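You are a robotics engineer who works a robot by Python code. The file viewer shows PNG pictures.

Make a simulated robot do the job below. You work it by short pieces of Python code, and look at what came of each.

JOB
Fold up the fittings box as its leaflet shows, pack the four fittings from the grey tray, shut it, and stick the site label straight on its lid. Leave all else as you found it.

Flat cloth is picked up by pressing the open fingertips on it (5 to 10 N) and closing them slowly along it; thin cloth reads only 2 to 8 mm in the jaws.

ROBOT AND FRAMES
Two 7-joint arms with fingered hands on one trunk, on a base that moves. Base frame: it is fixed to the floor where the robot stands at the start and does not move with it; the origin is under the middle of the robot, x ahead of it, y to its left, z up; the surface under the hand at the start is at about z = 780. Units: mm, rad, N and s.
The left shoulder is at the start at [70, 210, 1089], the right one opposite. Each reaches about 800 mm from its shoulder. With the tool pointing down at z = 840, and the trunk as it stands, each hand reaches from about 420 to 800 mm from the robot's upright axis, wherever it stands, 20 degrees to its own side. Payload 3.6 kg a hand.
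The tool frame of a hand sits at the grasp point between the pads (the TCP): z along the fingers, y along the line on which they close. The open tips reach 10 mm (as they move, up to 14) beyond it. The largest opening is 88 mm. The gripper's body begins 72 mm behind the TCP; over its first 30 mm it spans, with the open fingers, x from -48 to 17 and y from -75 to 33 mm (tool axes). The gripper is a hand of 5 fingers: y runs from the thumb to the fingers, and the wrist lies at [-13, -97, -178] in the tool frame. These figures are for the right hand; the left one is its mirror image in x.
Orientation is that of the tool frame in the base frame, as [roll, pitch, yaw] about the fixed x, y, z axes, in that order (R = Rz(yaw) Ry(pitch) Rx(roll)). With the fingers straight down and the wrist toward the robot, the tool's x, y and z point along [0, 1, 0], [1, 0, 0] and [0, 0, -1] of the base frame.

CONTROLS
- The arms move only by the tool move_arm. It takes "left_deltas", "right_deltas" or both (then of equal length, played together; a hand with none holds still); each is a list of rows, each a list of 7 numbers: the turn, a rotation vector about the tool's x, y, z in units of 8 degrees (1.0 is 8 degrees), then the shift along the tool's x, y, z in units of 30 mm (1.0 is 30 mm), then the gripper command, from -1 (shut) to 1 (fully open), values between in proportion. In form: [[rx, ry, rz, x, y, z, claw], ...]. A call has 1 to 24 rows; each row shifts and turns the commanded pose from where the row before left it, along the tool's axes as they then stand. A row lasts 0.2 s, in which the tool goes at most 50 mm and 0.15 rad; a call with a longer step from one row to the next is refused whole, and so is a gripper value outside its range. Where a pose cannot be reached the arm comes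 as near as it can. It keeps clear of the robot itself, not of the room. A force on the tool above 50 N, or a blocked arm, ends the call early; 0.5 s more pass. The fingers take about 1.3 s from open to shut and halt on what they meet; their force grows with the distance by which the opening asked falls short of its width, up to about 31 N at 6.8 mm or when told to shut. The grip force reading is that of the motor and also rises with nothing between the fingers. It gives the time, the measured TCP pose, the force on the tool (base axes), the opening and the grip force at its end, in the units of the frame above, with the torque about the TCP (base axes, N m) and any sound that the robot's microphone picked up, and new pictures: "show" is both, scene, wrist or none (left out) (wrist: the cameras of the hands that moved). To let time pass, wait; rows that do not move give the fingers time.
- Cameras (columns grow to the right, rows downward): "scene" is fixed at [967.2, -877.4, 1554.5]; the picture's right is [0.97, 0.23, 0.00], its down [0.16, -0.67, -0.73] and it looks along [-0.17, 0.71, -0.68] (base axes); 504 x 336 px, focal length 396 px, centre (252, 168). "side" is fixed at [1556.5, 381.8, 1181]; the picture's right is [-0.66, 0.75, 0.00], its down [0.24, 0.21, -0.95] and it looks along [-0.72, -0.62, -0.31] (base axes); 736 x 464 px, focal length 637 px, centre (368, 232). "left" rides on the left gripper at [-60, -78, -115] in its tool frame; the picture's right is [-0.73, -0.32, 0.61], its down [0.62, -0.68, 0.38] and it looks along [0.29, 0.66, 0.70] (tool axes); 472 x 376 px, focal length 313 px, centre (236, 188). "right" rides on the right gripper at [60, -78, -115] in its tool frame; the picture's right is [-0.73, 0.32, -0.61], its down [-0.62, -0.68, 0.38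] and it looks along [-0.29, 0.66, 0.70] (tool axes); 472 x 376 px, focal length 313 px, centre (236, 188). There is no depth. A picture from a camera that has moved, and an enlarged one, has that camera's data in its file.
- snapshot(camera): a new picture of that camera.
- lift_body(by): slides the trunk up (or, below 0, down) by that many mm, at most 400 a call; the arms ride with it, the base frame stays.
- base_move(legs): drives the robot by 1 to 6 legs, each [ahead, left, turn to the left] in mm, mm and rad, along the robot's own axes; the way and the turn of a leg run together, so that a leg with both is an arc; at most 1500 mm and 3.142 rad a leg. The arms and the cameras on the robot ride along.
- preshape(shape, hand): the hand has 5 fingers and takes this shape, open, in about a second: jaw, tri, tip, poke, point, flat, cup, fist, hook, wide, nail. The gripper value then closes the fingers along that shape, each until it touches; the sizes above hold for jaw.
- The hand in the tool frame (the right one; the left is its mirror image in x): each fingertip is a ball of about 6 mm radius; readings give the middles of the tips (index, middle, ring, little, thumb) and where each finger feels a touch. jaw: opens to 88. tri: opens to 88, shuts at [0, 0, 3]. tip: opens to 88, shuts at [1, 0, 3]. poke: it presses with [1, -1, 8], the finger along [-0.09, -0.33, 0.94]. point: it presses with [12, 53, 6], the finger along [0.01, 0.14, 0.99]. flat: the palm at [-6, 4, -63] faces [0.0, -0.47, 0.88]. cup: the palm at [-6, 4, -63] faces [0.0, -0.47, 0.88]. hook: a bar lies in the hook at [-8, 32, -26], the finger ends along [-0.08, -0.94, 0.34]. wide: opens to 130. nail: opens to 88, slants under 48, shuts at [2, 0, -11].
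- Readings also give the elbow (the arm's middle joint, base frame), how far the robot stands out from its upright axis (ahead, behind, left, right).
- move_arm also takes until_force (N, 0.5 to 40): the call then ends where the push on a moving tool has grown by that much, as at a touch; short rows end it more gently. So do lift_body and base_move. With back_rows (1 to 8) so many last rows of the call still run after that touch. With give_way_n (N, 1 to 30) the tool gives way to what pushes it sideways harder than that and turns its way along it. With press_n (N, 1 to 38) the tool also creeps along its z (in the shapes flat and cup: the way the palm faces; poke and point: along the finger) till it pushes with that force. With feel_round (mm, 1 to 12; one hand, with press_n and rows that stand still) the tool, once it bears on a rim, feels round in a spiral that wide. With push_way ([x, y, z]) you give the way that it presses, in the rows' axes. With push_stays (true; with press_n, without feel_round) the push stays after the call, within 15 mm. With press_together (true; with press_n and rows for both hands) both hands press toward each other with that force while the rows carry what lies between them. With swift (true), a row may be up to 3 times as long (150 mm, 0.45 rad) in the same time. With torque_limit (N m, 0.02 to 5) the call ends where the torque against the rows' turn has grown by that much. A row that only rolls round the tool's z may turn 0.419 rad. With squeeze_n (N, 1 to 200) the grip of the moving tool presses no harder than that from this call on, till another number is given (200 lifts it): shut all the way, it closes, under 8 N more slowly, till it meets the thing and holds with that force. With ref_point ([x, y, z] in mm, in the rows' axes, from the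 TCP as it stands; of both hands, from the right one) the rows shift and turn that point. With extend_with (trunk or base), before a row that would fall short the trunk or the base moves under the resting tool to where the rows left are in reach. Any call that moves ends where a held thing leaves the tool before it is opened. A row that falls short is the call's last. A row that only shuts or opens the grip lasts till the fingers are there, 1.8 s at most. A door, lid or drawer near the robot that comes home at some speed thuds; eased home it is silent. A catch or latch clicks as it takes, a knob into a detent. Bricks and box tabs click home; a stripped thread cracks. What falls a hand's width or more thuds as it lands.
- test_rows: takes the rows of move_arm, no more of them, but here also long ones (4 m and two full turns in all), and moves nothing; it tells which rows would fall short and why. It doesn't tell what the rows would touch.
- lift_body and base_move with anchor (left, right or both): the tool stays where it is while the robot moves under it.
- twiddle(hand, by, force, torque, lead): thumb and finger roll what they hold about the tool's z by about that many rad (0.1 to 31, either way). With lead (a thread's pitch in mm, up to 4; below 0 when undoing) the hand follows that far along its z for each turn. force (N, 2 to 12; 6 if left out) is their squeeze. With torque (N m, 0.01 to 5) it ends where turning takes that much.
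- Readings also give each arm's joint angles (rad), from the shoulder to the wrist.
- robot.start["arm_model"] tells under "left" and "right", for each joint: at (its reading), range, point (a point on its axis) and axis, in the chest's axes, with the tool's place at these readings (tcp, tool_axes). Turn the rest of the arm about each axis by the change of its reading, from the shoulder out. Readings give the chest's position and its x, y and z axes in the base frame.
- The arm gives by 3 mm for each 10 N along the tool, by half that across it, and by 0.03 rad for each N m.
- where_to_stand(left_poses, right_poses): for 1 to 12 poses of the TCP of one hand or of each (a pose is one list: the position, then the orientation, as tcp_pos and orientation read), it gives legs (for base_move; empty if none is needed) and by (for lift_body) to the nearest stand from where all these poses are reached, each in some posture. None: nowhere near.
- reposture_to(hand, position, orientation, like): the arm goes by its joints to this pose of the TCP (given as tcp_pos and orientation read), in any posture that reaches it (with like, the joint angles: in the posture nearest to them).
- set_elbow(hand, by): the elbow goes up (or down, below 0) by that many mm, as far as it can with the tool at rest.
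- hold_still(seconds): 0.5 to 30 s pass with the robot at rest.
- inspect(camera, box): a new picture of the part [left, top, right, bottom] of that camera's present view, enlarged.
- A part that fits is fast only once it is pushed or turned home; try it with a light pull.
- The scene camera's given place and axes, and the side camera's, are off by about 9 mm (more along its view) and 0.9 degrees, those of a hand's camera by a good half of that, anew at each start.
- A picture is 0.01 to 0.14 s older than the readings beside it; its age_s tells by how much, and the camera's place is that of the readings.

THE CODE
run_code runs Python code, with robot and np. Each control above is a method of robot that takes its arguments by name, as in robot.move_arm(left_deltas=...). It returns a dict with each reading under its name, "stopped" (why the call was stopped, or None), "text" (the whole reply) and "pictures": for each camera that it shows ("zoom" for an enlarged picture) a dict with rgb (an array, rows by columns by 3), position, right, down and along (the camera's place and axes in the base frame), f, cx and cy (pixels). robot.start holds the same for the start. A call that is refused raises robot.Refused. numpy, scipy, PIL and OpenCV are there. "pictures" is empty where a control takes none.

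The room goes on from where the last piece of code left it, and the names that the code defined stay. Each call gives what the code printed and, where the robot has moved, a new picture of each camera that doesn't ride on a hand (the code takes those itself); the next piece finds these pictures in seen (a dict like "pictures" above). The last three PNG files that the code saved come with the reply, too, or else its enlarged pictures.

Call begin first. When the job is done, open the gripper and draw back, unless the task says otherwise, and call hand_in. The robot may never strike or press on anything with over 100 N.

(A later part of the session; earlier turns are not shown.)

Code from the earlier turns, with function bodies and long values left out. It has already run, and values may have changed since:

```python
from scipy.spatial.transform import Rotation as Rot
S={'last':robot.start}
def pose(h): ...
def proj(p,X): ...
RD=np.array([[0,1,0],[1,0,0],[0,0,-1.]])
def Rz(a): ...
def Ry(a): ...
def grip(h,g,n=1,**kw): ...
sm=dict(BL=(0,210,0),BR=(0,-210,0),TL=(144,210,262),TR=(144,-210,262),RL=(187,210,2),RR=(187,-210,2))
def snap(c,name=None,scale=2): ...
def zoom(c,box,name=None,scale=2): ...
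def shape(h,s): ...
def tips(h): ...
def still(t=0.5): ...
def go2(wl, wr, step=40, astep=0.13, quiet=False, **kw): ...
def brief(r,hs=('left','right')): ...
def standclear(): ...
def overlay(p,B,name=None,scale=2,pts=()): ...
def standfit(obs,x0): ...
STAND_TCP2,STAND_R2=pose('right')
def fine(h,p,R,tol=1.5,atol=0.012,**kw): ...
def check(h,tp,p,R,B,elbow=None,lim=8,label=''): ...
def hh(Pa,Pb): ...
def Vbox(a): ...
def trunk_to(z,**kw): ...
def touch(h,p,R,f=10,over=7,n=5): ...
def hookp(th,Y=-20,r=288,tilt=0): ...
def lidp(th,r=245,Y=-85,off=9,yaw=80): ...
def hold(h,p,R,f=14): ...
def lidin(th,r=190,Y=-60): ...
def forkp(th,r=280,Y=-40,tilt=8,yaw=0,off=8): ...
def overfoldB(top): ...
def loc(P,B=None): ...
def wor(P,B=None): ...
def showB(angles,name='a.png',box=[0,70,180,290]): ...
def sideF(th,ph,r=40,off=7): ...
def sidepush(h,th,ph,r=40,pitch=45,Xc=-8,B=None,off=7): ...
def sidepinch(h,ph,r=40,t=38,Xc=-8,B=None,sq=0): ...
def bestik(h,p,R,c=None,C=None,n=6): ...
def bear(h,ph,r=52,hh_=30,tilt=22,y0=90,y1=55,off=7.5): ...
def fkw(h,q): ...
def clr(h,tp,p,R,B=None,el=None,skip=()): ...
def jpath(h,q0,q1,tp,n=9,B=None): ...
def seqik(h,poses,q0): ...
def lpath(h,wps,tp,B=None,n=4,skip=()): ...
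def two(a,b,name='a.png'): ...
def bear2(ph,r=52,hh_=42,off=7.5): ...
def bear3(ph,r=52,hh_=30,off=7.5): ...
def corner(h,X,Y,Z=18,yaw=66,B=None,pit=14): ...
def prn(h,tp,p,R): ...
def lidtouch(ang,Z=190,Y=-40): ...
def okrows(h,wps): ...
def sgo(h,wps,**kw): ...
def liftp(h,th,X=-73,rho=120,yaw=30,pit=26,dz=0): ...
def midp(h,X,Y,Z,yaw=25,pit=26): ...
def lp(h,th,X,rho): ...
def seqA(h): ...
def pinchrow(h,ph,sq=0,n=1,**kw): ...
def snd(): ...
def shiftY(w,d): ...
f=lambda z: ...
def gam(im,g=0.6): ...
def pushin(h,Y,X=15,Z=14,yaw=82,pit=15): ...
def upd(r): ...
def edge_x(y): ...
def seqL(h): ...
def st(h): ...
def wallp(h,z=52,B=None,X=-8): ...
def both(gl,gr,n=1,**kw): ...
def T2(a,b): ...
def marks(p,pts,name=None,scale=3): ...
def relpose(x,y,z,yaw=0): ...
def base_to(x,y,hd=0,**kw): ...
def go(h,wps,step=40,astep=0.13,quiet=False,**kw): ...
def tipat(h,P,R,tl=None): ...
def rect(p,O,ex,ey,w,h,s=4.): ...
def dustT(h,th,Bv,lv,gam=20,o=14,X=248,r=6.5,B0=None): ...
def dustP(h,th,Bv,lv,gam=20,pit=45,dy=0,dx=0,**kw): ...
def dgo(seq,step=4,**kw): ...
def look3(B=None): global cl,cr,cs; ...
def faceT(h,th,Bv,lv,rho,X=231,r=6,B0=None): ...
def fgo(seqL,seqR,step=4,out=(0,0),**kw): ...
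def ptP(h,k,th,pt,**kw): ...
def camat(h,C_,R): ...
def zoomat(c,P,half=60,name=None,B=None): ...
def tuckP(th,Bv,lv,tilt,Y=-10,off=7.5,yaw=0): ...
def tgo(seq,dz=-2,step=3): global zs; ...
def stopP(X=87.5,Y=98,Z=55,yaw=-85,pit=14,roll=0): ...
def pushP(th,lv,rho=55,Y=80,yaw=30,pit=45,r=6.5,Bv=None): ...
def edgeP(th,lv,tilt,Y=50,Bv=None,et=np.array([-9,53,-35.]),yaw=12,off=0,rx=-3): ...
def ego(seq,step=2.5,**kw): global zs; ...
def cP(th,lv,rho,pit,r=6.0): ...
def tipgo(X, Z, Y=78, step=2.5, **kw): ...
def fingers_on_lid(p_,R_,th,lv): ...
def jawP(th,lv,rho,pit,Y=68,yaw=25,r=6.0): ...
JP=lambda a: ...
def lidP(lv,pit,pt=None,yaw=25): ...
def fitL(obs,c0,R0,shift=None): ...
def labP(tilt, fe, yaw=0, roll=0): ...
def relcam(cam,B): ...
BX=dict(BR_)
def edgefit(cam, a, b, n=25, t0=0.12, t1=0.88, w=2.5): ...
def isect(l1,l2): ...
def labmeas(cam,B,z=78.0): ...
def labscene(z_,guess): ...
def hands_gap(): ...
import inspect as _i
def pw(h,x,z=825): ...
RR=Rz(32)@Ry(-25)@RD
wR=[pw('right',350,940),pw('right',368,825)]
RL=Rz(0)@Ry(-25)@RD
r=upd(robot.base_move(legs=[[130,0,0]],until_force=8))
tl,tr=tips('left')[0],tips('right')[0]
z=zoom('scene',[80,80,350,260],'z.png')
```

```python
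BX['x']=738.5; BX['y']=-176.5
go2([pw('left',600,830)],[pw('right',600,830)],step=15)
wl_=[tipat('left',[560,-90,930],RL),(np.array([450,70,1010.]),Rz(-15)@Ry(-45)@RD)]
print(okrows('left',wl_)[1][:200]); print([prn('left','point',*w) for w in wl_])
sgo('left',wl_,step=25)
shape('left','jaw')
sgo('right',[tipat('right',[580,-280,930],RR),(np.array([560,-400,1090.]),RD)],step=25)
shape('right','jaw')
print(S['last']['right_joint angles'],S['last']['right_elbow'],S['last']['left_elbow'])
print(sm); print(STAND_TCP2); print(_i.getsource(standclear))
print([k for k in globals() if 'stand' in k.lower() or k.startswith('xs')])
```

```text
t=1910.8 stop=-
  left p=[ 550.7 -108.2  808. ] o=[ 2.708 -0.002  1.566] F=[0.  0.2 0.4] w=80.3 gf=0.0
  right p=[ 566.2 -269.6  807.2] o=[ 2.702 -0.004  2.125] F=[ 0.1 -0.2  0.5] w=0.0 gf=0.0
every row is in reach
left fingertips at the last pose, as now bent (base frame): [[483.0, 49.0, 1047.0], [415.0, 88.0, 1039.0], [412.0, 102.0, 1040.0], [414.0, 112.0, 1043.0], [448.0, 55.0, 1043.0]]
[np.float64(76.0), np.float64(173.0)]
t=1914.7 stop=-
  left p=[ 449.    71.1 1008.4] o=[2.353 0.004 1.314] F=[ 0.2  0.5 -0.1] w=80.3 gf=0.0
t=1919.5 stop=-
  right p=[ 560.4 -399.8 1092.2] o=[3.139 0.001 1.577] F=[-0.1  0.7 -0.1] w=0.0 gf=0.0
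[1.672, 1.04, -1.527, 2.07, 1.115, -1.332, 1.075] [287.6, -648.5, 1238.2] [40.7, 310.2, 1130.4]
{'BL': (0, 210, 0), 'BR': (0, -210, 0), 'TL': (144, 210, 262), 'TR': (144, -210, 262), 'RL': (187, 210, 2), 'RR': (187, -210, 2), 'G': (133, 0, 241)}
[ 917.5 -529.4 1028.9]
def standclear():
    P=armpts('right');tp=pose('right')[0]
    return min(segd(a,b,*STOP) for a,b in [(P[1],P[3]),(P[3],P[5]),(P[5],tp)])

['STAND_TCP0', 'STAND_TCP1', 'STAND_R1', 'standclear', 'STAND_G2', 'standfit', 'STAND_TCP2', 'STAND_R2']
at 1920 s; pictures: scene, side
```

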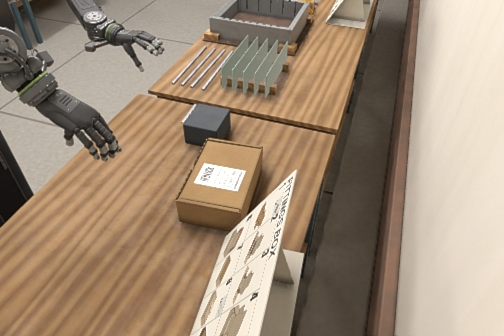

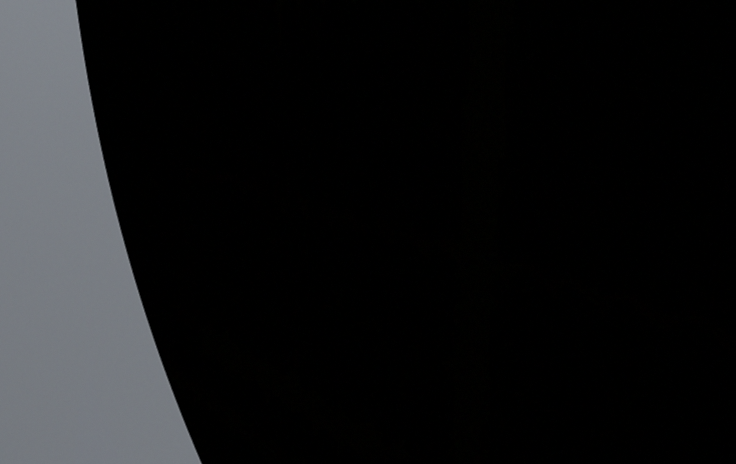

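```python
for k in ('STAND_TCP0','STAND_TCP1','STAND_G2','STAND_TCP2'): print(k,np.round(globals()[k],1))
for k in ('STAND_R1','STAND_R2'): print(k,np.degrees(Rot.from_matrix(globals()[k]).as_euler('xyz')).round(1))
trunk_to(1255)
base_to(120,-350)
sgo('right',[(np.array([640,-540,1000.]),Ry(-35)@RD)],step=25)
pr=snap('right','r.png'); pl=snap('left','l.png')
```

```text
STAND_TCP0 [ 490.4 -337.5 1030. ]
STAND_TCP1 [ 358.8 -858.8 1035.7]
STAND_G2 [ 371.8 -855.4 1022.3]
STAND_TCP2 [ 917.5 -529.4 1028.9]
STAND_R1 [179.8  -0.2  94.7]
STAND_R2 [-179.3   -0.5   99.8]
trunk None [42.1, -188.6, 1255.9]
base None [119.4, -350.9, 0.002]
t=1925.9 stop=-
  right p=[ 639.9 -539.6  999.8] o=[ 2.538 -0.001  1.568] F=[-0.5  0.5 -0.2] w=87.7 gf=0.1
at 1926 s; pictures: scene, side, r.png, l.png
```

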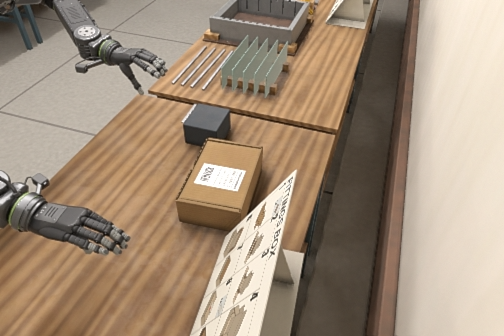

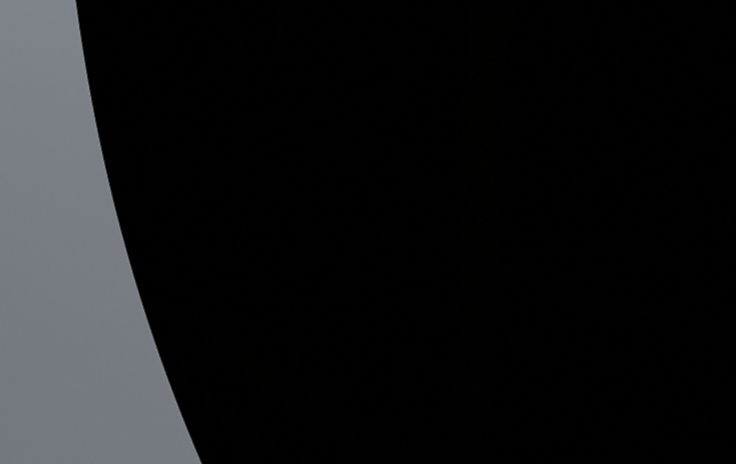

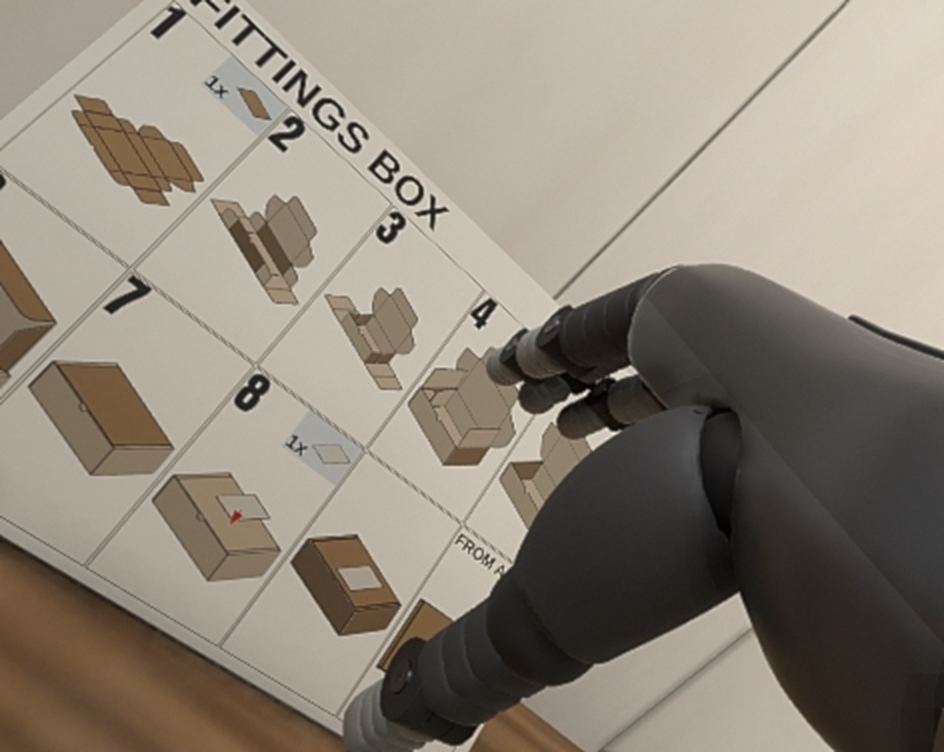

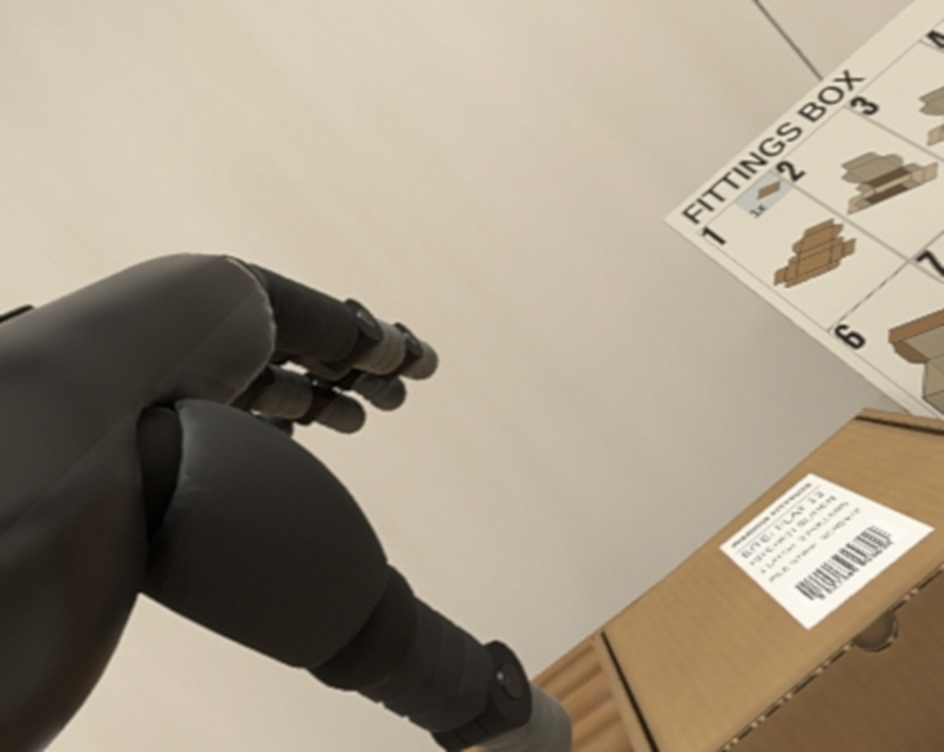

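```python
ps=snap('scene','s.png')
def stpts(x,y,yaw,tilt=0,z=780.3):
    Rr=Rz(yaw)@Ry(-tilt); return {k:Rr@np.array(v,float)+np.array([x,y,z]) for k,v in sm.items()}
Q=stpts(785,-530,-0.5)
for k,v in Q.items(): print(k,v.round(0),'scene',(np.array(proj(ps,v))*2).round(0),'R',(np.array(proj(pr,v))*2).round(0),'L',(np.array(proj(pl,v))*2).round(0))
```

```text
BL [ 787. -320.  780.] scene [452. 477.] R [-291.  372.] L [1005.  484.]
BR [ 783. -740.  780.] scene [310. 868.] R [439. 801.] L [1551.   37.]
TL [ 931. -321. 1042.] scene [585. 341.] R [194. -44.] L [671. 220.]
TR [ 927. -741. 1042.] scene [468. 815.] R [670. 416.] L [1059. -116.]
RL [ 974. -322.  782.] scene [604. 507.] R [ -7. 281.] L [838. 440.]
RR [ 970. -742.  782.] scene [526. 933.] R [435. 596.] L [1200.  139.]
G [ 918. -531. 1021.] scene [526. 533.] R [446. 246.] L [886.  68.]
at 1926 s; pictures: s.png
```

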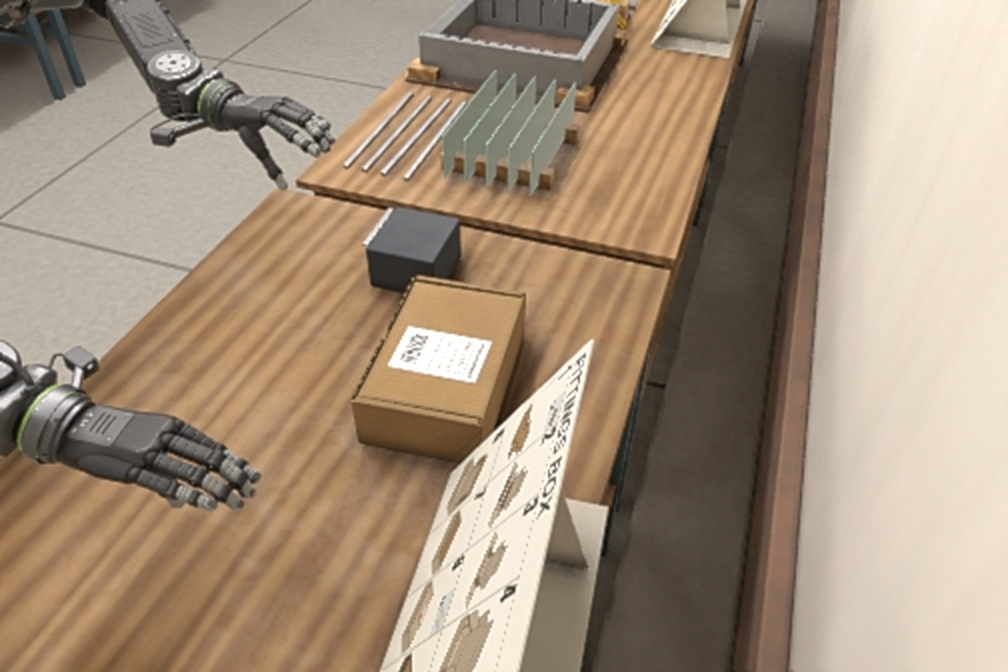

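```python
sgo('right',[(np.array([720,-530,1110.]),RD)],step=25)
base_to(169,-350)
wps=[(np.array([917,-530,1095.]),RD),(np.array([917,-530,1024.]),RD)]
print(okrows('right',wps+[(np.array([824,-530,1057.]),RD),(np.array([824,-535,1150.]),RD),(np.array([680,-535,1150.]),RD)])[1][:400])
sgo('right',wps[:1],step=20)
go('right',wps[1:],step=6,until_force=3)
print(tips('right').round(0))
pr=snap('right','r.png'); z=zoom('scene',[150,150,400,336],'z.png')
```

```text
t=1928.5 stop=-
  right p=[ 718.9 -528.1 1113. ] o=[3.135 0.004 1.572] F=[0.2 0.2 0.2] w=87.7 gf=0.1
base None [167.4, -353.2, -0.002]
every row is in reach
right fingertips at the last pose, as now bent (base frame): [[731.0, -529.0, 1148.0], [731.0, -543.0, 1147.0], [731.0, -557.0, 1150.0], [729.0, -570.0, 1166.0], [631.0, -534.0, 1149.0]]
t=1932.5 stop=-
  right p=[ 918.4 -531.3 1095.3] o=[-3.136  0.003  1.572] F=[0.1 0.4 0.1] w=87.7 gf=0.0
t=1936.5 stop=-
  right p=[ 918.2 -529.8 1024.1] o=[3.138 0.003 1.572] F=[-0.5 -0.7 -0.6] w=87.7 gf=0.0
[[ 968. -524. 1022.]
 [ 967. -538. 1021.]
 [ 968. -553. 1024.]
 [ 966. -565. 1040.]
 [ 868. -530. 1022.]]
at 1936 s; pictures: scene, side, r.png, z.png
```

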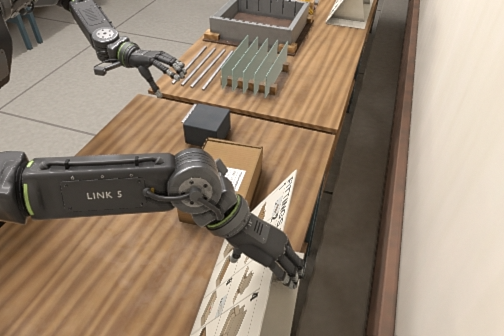

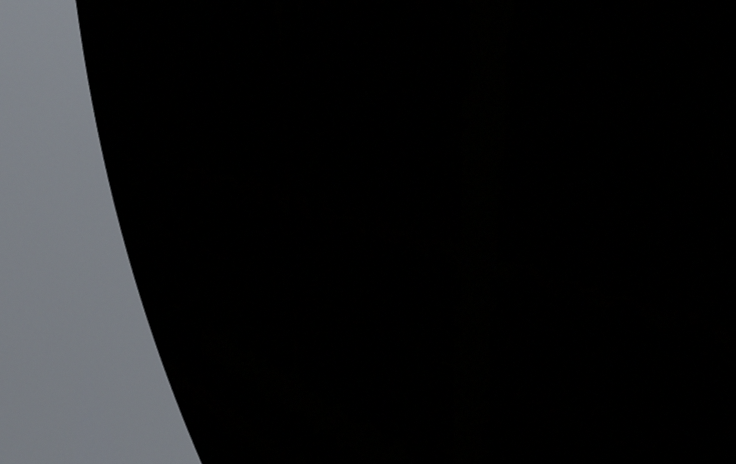

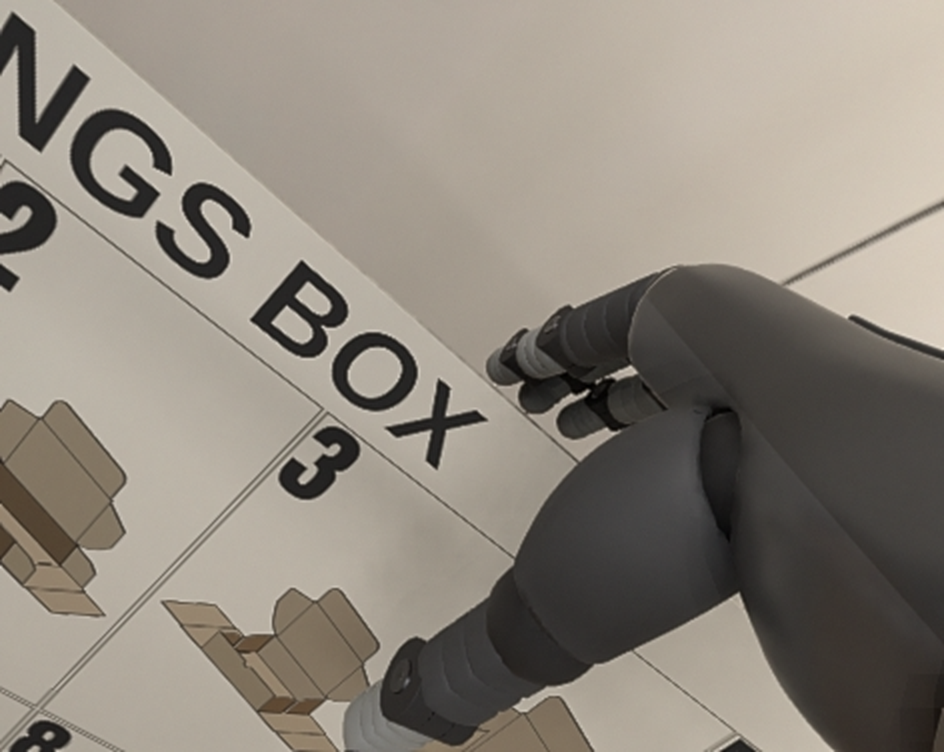

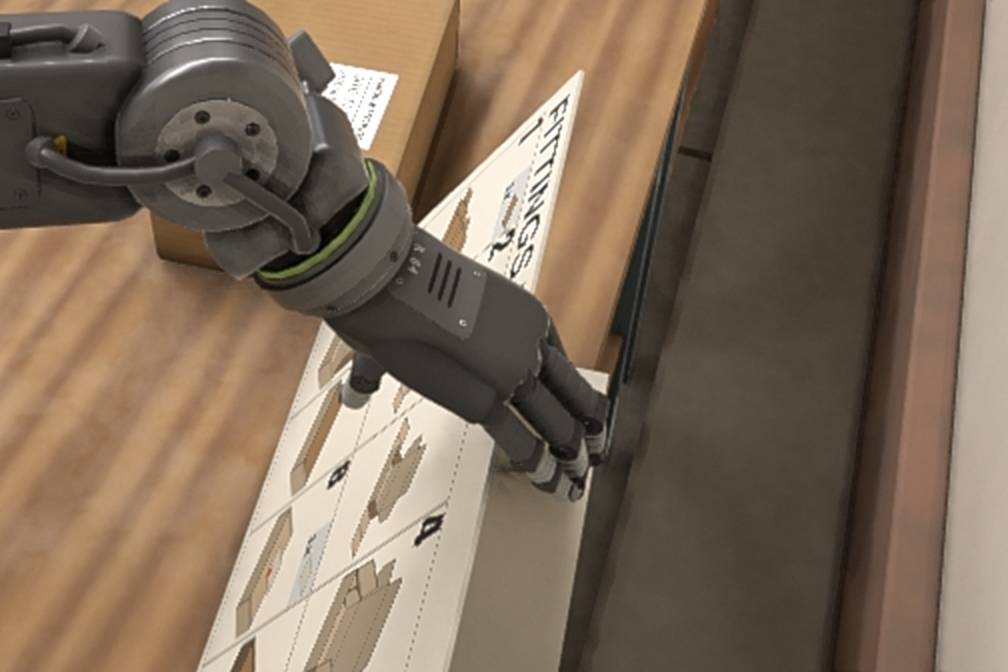

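```python
r=grip('right',-1,1,squeeze_n=12); brief(r,('right',))
r=still(0.6); brief(S['last'],('right',)); print(np.round(S['last']['right_fingertips'],1))
pr=snap('right','r.png'); z=zoom('scene',[150,150,400,336],'z.png')
```

```text
t=1940.5 stop=-
  right p=[ 918.1 -529.9 1023.8] o=[3.141 0.001 1.576] F=[ 0.26 -0.26  0.03] w=5.3 gf=12.2 touch=[[5.0, 2.9, -0.4], [-10.3, 1.5, 1.0], [-23.0, 1.3, -1.2], [-36.3, 7.5, -12.6], [0.8, -2.9, 2.9]]
t=1941.1 stop=-
  right p=[ 918.1 -529.9 1023.8] o=[ 3.141 -0.001  1.576] F=[-0.03 -0.28 -0.05] w=5.3 gf=11.8 touch=[[5.0, 3.7, -1.1], [-10.4, 1.4, 1.1], [-22.5, 1.9, -1.0], [-36.1, 7.2, -12.8], [-0.1, -3.0, 2.6]]
[[  5.1   7.4   1.5]
 [ -9.7   3.2   3.1]
 [-22.4   3.8   1.7]
 [-35.6  10.1 -11.3]
 [  1.1  -6.6   1.4]]
at 1941 s; pictures: scene, side, r.png, z.png
```

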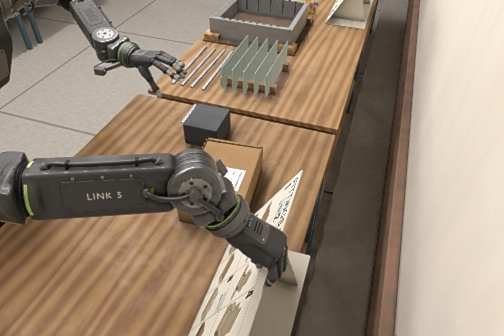

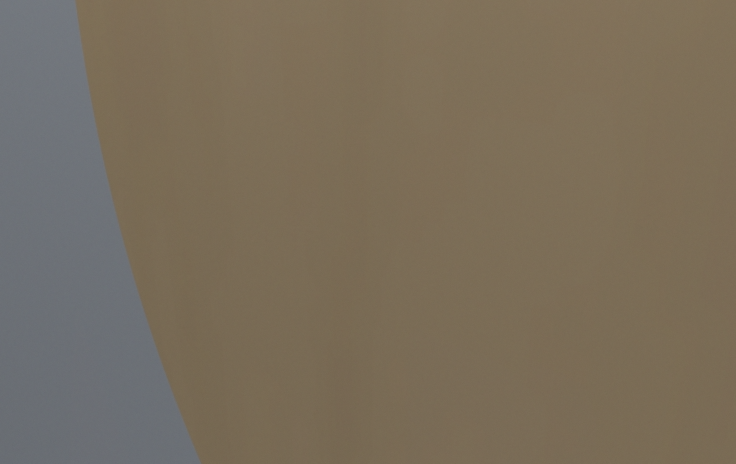

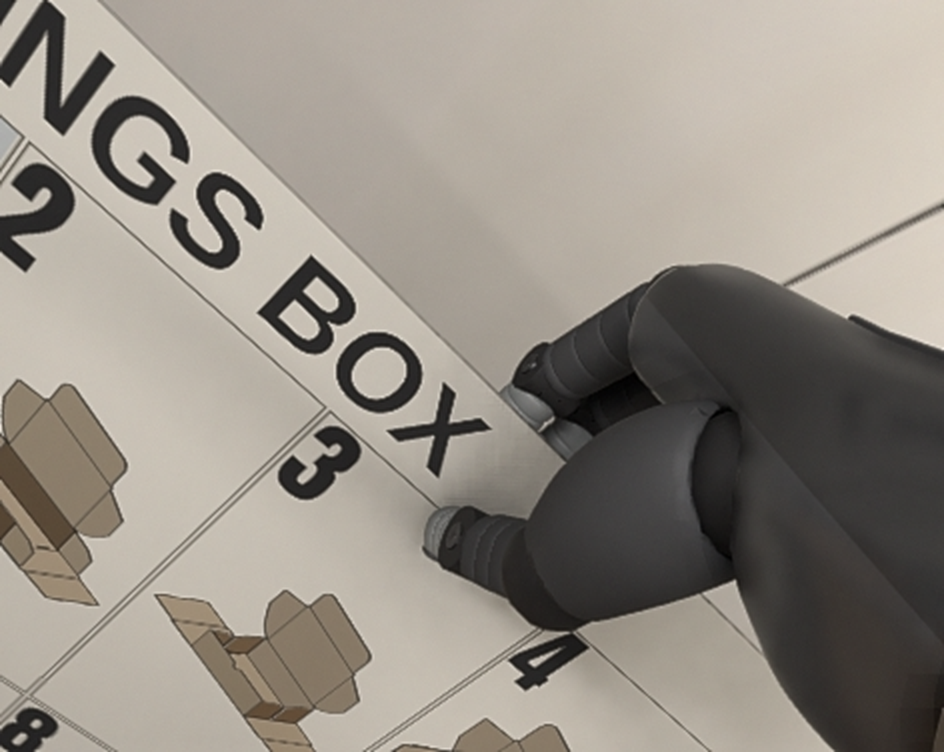

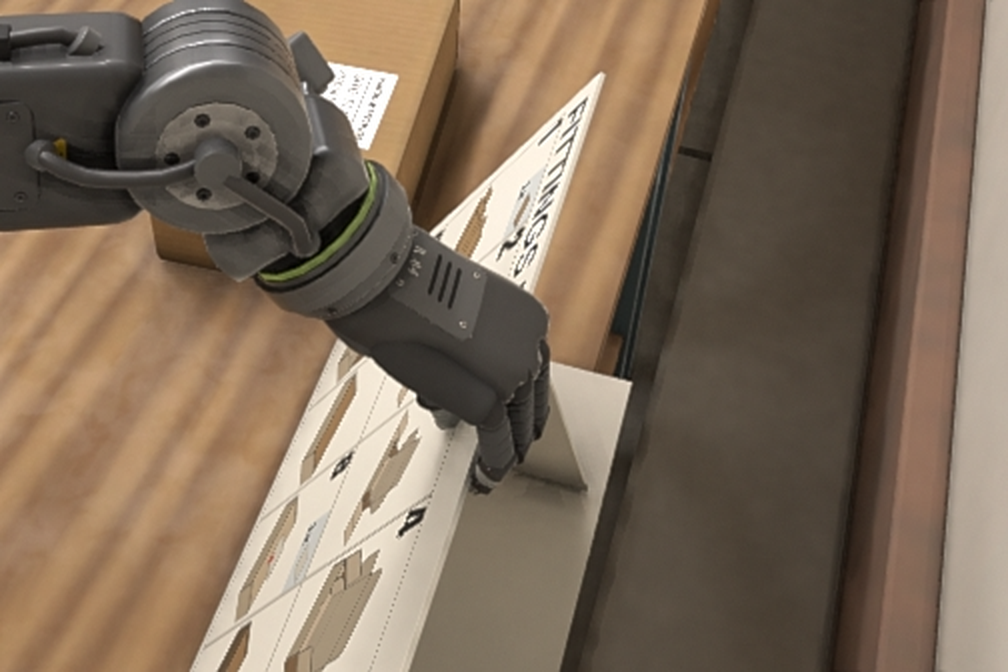

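```python
F0=np.array([785,-530,780.3]); p1,_=pose('right'); rho=np.hypot(p1[0]-F0[0],p1[2]-F0[2]); print(rho)
arc=lambda a,F=F0,yaw=-3,r=None: F+Rz(yaw)@np.array([(r or rho)*np.sin(np.radians(a)),0,(r or rho)*np.cos(np.radians(a))])
F0=p1-(arc(28.6)-F0); print(F0.round(1))
wps=[(arc(a,F0)+[0,0,dz],RD) for a,dz in ((24,0.5),(19,1),(14,2),(10,3))]
r=go('right',wps,step=8,squeeze_n=20)
z=zoom('scene',[150,150,400,336],'z1.png')
r=go('right',[(arc(9,F0)+[0,0,25],RD)],step=4)
still(1.0); brief(S['last'],('right',))
z=zoom('scene',[150,150,400,336],'z.png'); pr=snap('right','r.png')
```

```text
277.5029008857385
[ 785.4 -522.9  780.2]
t=1944.4 stop=-
  right p=[ 832.7 -521.7 1056.4] o=[3.139 0.002 1.564] F=[-0.4  0.4 -3.4] w=2.2 gf=20.3 touch=[[2.5, 3.5, 0.9], [-9.0, -1.8, 2.0], None, None, [-0.8, -2.7, 2.0]]
t=1946.0 stop=-
  right p=[ 827.3 -526.9 1079.4] o=[3.139 0.001 1.566] F=[ 0.3  0.4 -3.5] w=2.1 gf=20.0 touch=[[2.5, 3.6, 0.9], [-7.1, -1.1, 2.2], [-20.5, -3.9, -2.1], None, [-0.6, -2.4, 1.4]]
t=1947.0 stop=-
  right p=[ 827.5 -526.7 1079.4] o=[3.139 0.001 1.566] F=[ 0.14 -0.4  -2.83] w=1.8 gf=20.0 touch=[[4.7, 1.7, 1.1], [-7.7, -0.9, 2.9], [-22.4, -3.4, -2.0], None, [-1.0, -1.4, 1.9]]
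at 1947 s; pictures: scene, side, z1.png, z.png, r.png
```

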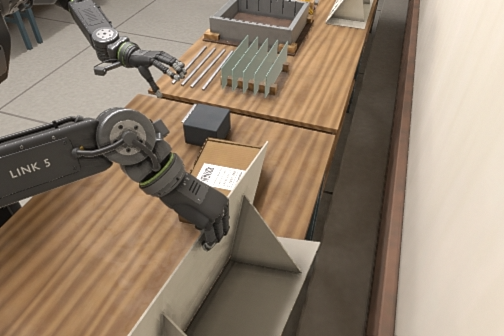

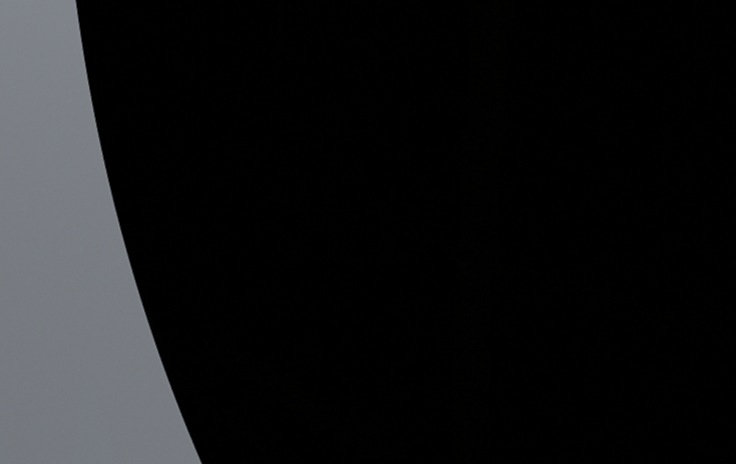

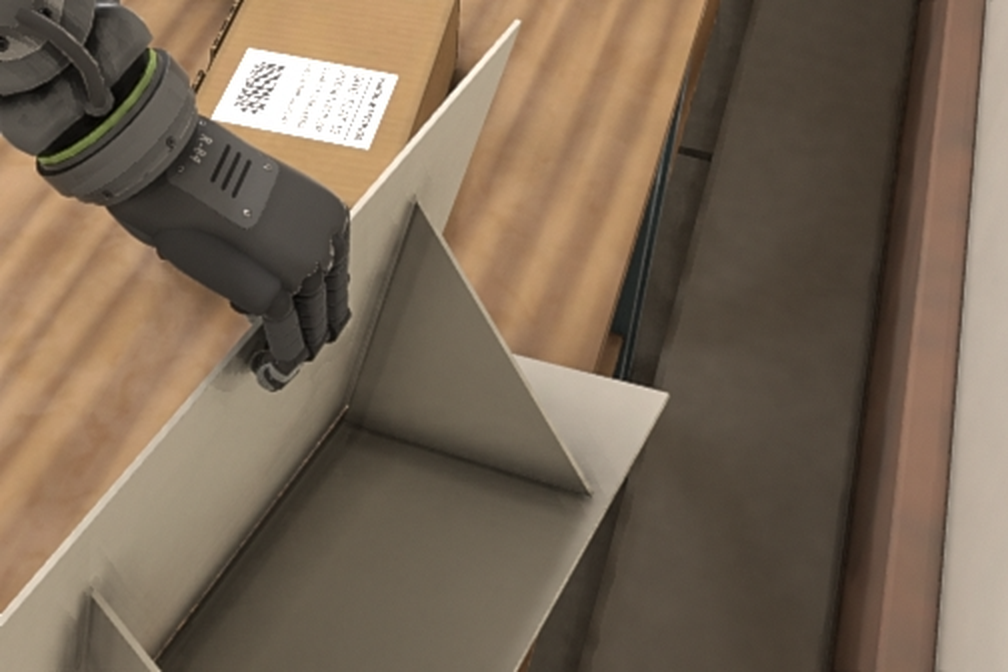

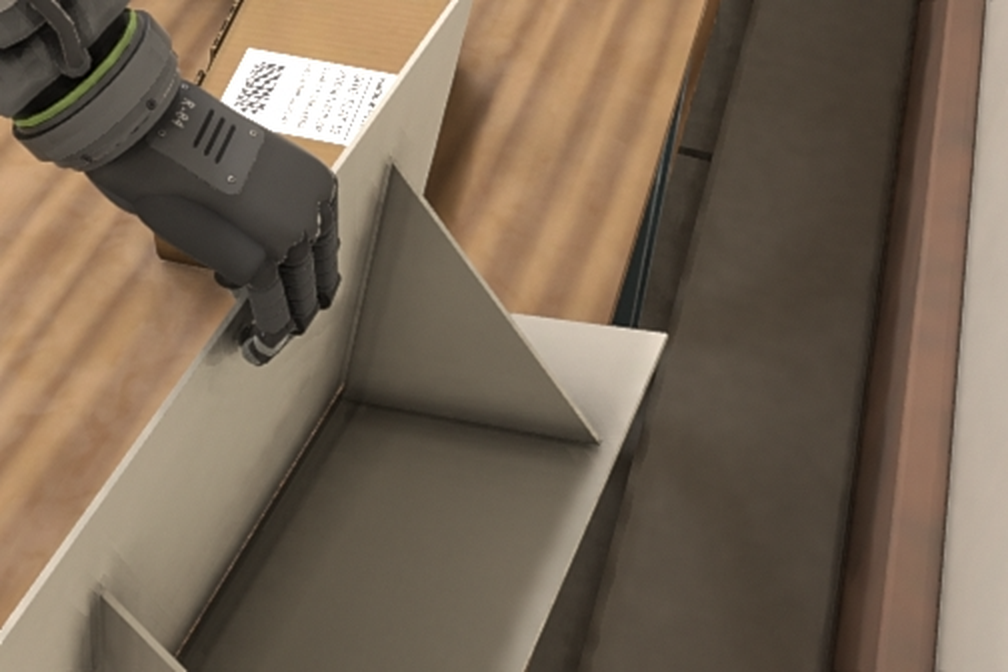

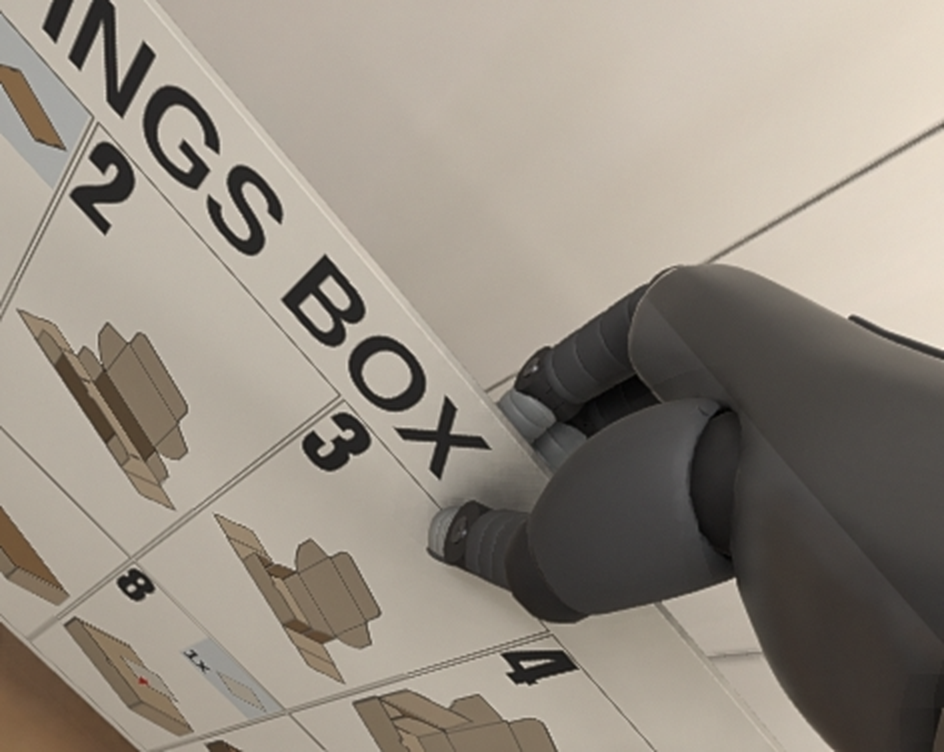

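```python
p1,_=pose('right')
go('right',[(p1+[0,-5,70],RD)],step=6)
still(1.0)
ps=snap('scene','s.png'); pl=snap('left','l.png'); pr=snap('right','r.png')
print(pose('right')[0])
```

```text
t=1950.0 stop=-
  right p=[ 828.9 -531.  1149.5] o=[-3.142  0.002  1.574] F=[-0.4  0.1 -2.3] w=1.8 gf=20.0 touch=[[4.5, 2.8, 0.4], [-8.0, -0.9, 3.0], [-22.1, -2.9, -2.1], None, [-0.8, -2.1, 1.7]]
[ 829.  -531.  1149.6]
at 1951 s; pictures: scene, side, s.png, l.png, r.png
```

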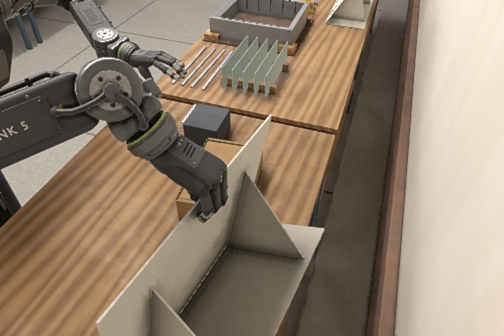

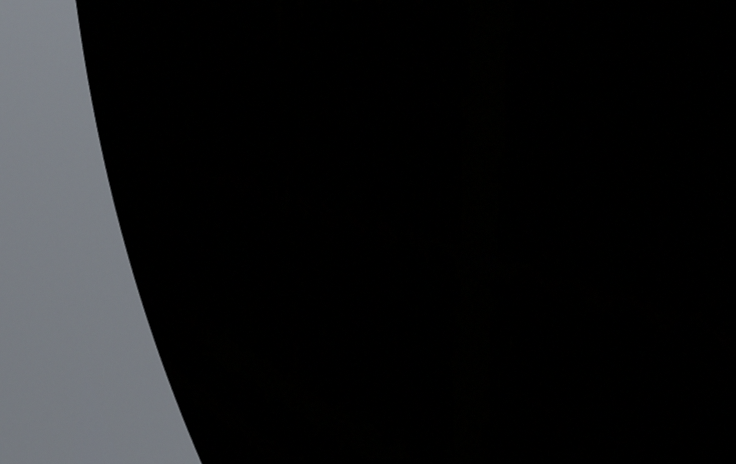

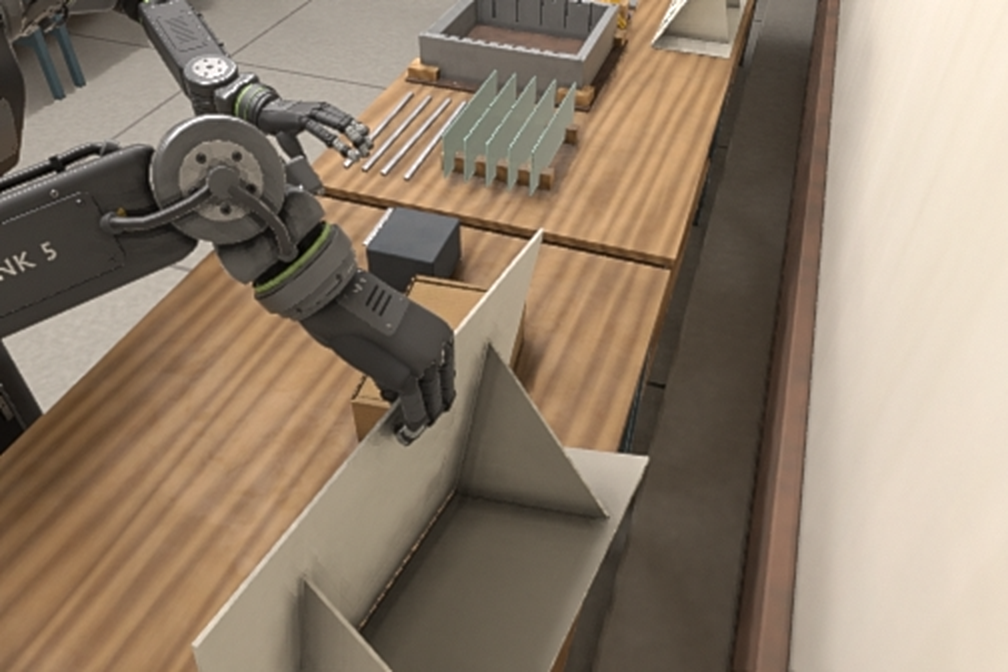

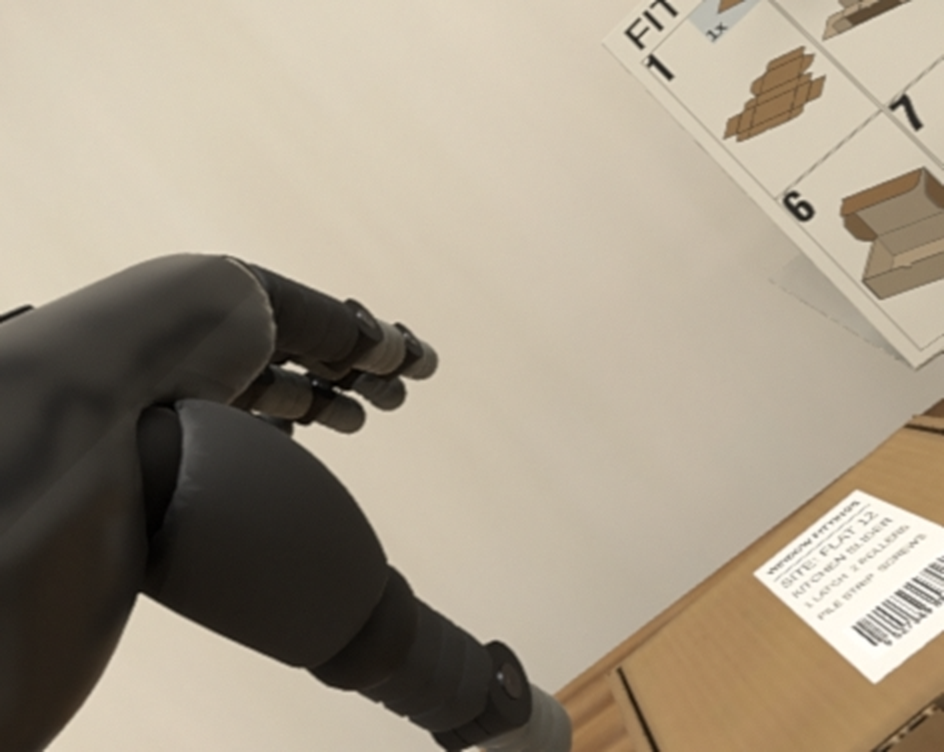

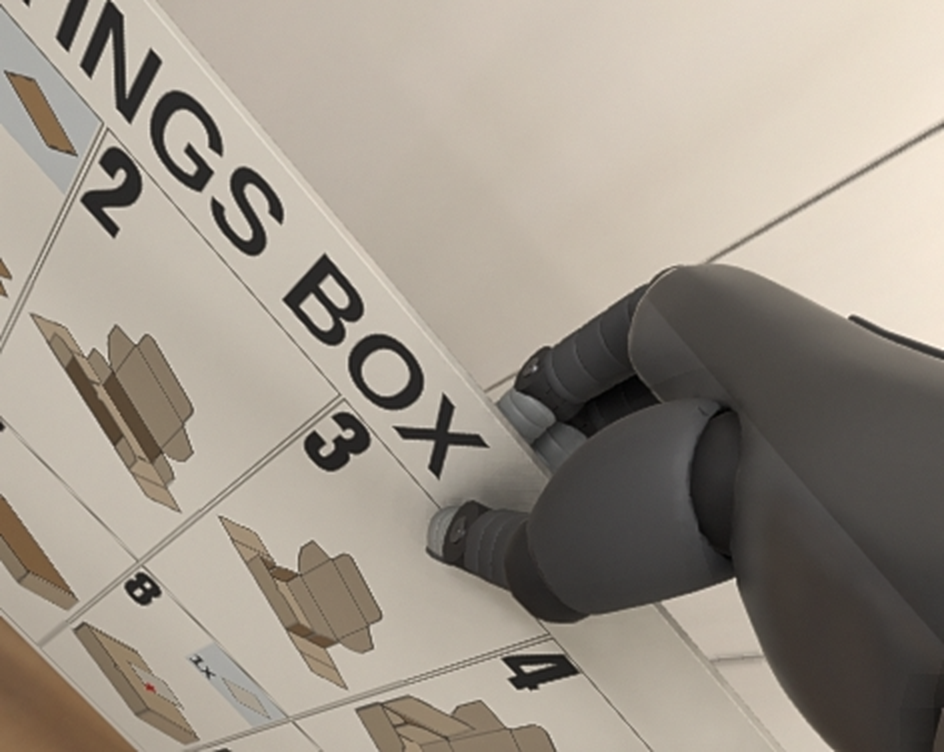

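```python
obs=[(ps,'TL',541/2,230/2),(ps,'TR',194/2,643/2),(ps,'RL',648/2,457/2),(pl,'TL',602/2,42/2),(pl,'BL',918/2,368/2)]
xs=standfit(obs,np.array([800,-530,875,0,-0.35,-0.25]))
p1,_=pose('right')
tgt=np.array([660,-535,1150.])
print(okrows('right',[(tgt,RD)])[1][:200])
sgo('right',[(tgt,RD)],step=6)
still(1.0); print(S['last']['right_joint angles'],S['last']['right_elbow'])
pr=snap('right','r.png')
```

```text
[ 790.157 -531.457  879.914] [ -1.865 -20.428 -12.423] [-0.785 -0.164 -0.295  0.473 -0.579 -0.264  0.013  1.757 -0.561 -1.21 ]
BL [ 837.638 -326.995  873.509]; BR [ 742.675 -735.918  886.319]; TL [ 881.997 -328.035 1169.162]; TR [ 787.034 -736.957 1181.973]; RL [1008.107 -364.479  940.652]; RR [ 913.144 -773.402  953.462]; G [ 831.456 -532.522 1152.059]; 
every row is in reach
right fingertips at the last pose, as now bent (base frame): [[666.0, -532.0, 1149.0], [663.0, -545.0, 1147.0], [661.0, -559.0, 1151.0], [668.0, -572.0, 1161.0], [654.0, -536.0, 
t=1957.7 stop=-
  right p=[ 660.6 -535.4 1149.5] o=[3.14  0.002 1.572] F=[ 0.  -0.2 -2.7] w=2.0 gf=20.4 touch=[[4.0, 2.6, 0.4], [-8.1, -2.2, 1.6], [-21.9, -5.0, -2.0], None, [-1.3, -3.2, 2.9]]
[2.07, 0.981, -1.901, 2.178, 1.23, -1.253, 1.265] [417.2, -802.9, 1344.2]
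at 1959 s; pictures: scene, side, r.png
```

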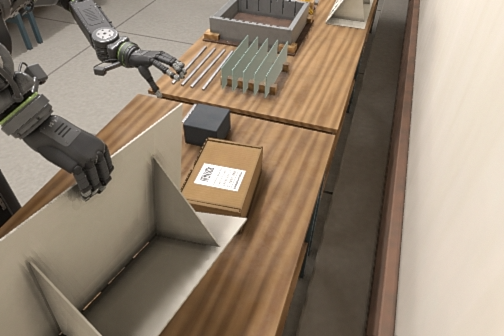

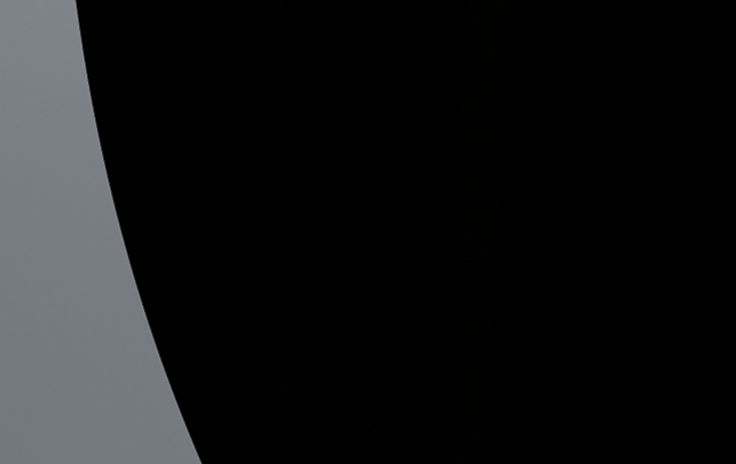

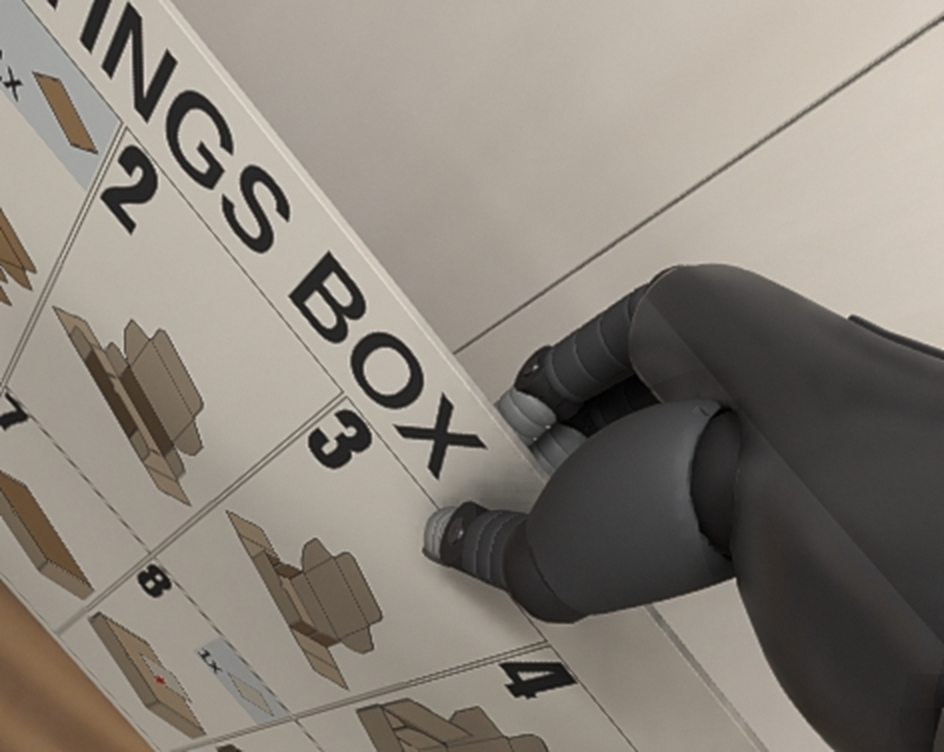

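```python
sgo('right',[(np.array([660,-538,1100.]),RD)],step=5)
r=upd(robot.base_move(legs=[[-230,0,0]],until_force=10)); print(r['stopped'],r['robot x, y, heading']); brief(r,('right',))
still(0.8); brief(S['last'],('right',))
pr=snap('right','r.png'); ps=snap('scene','s.png')
```

```text
t=1962.1 stop=-
  right p=[ 657.9 -536.4 1099.6] o=[-3.139  0.002  1.565] F=[ 0.4  0.1 -2.6] w=2.1 gf=20.2 touch=[[5.2, 2.1, -0.1], [-8.2, -2.3, 2.0], [-22.0, -4.8, -2.7], None, [-1.1, -3.4, 1.1]]
None [-62.3, -348.3, 0.003]
t=1967.1 stop=-
  right p=[ 428.3 -536.4 1099.1] o=[-3.139  0.002  1.567] F=[ 0.5 -0.3 -2.8] w=2.2 gf=19.8 touch=[[4.6, 1.8, -0.1], [-8.1, -1.7, 2.9], [-21.6, -4.3, -2.9], None, [-1.0, -2.8, 1.9]]
t=1967.9 stop=-
  right p=[ 429.6 -535.7 1098.8] o=[-3.139  0.     1.567] F=[ 0.18  0.11 -2.64] w=2.2 gf=20.2 touch=[[5.4, 1.9, 0.6], [-8.2, -2.2, 3.3], [-21.5, -3.9, -3.6], None, [-0.4, -3.4, 2.0]]
at 1968 s; pictures: scene, side, r.png, s.png
```

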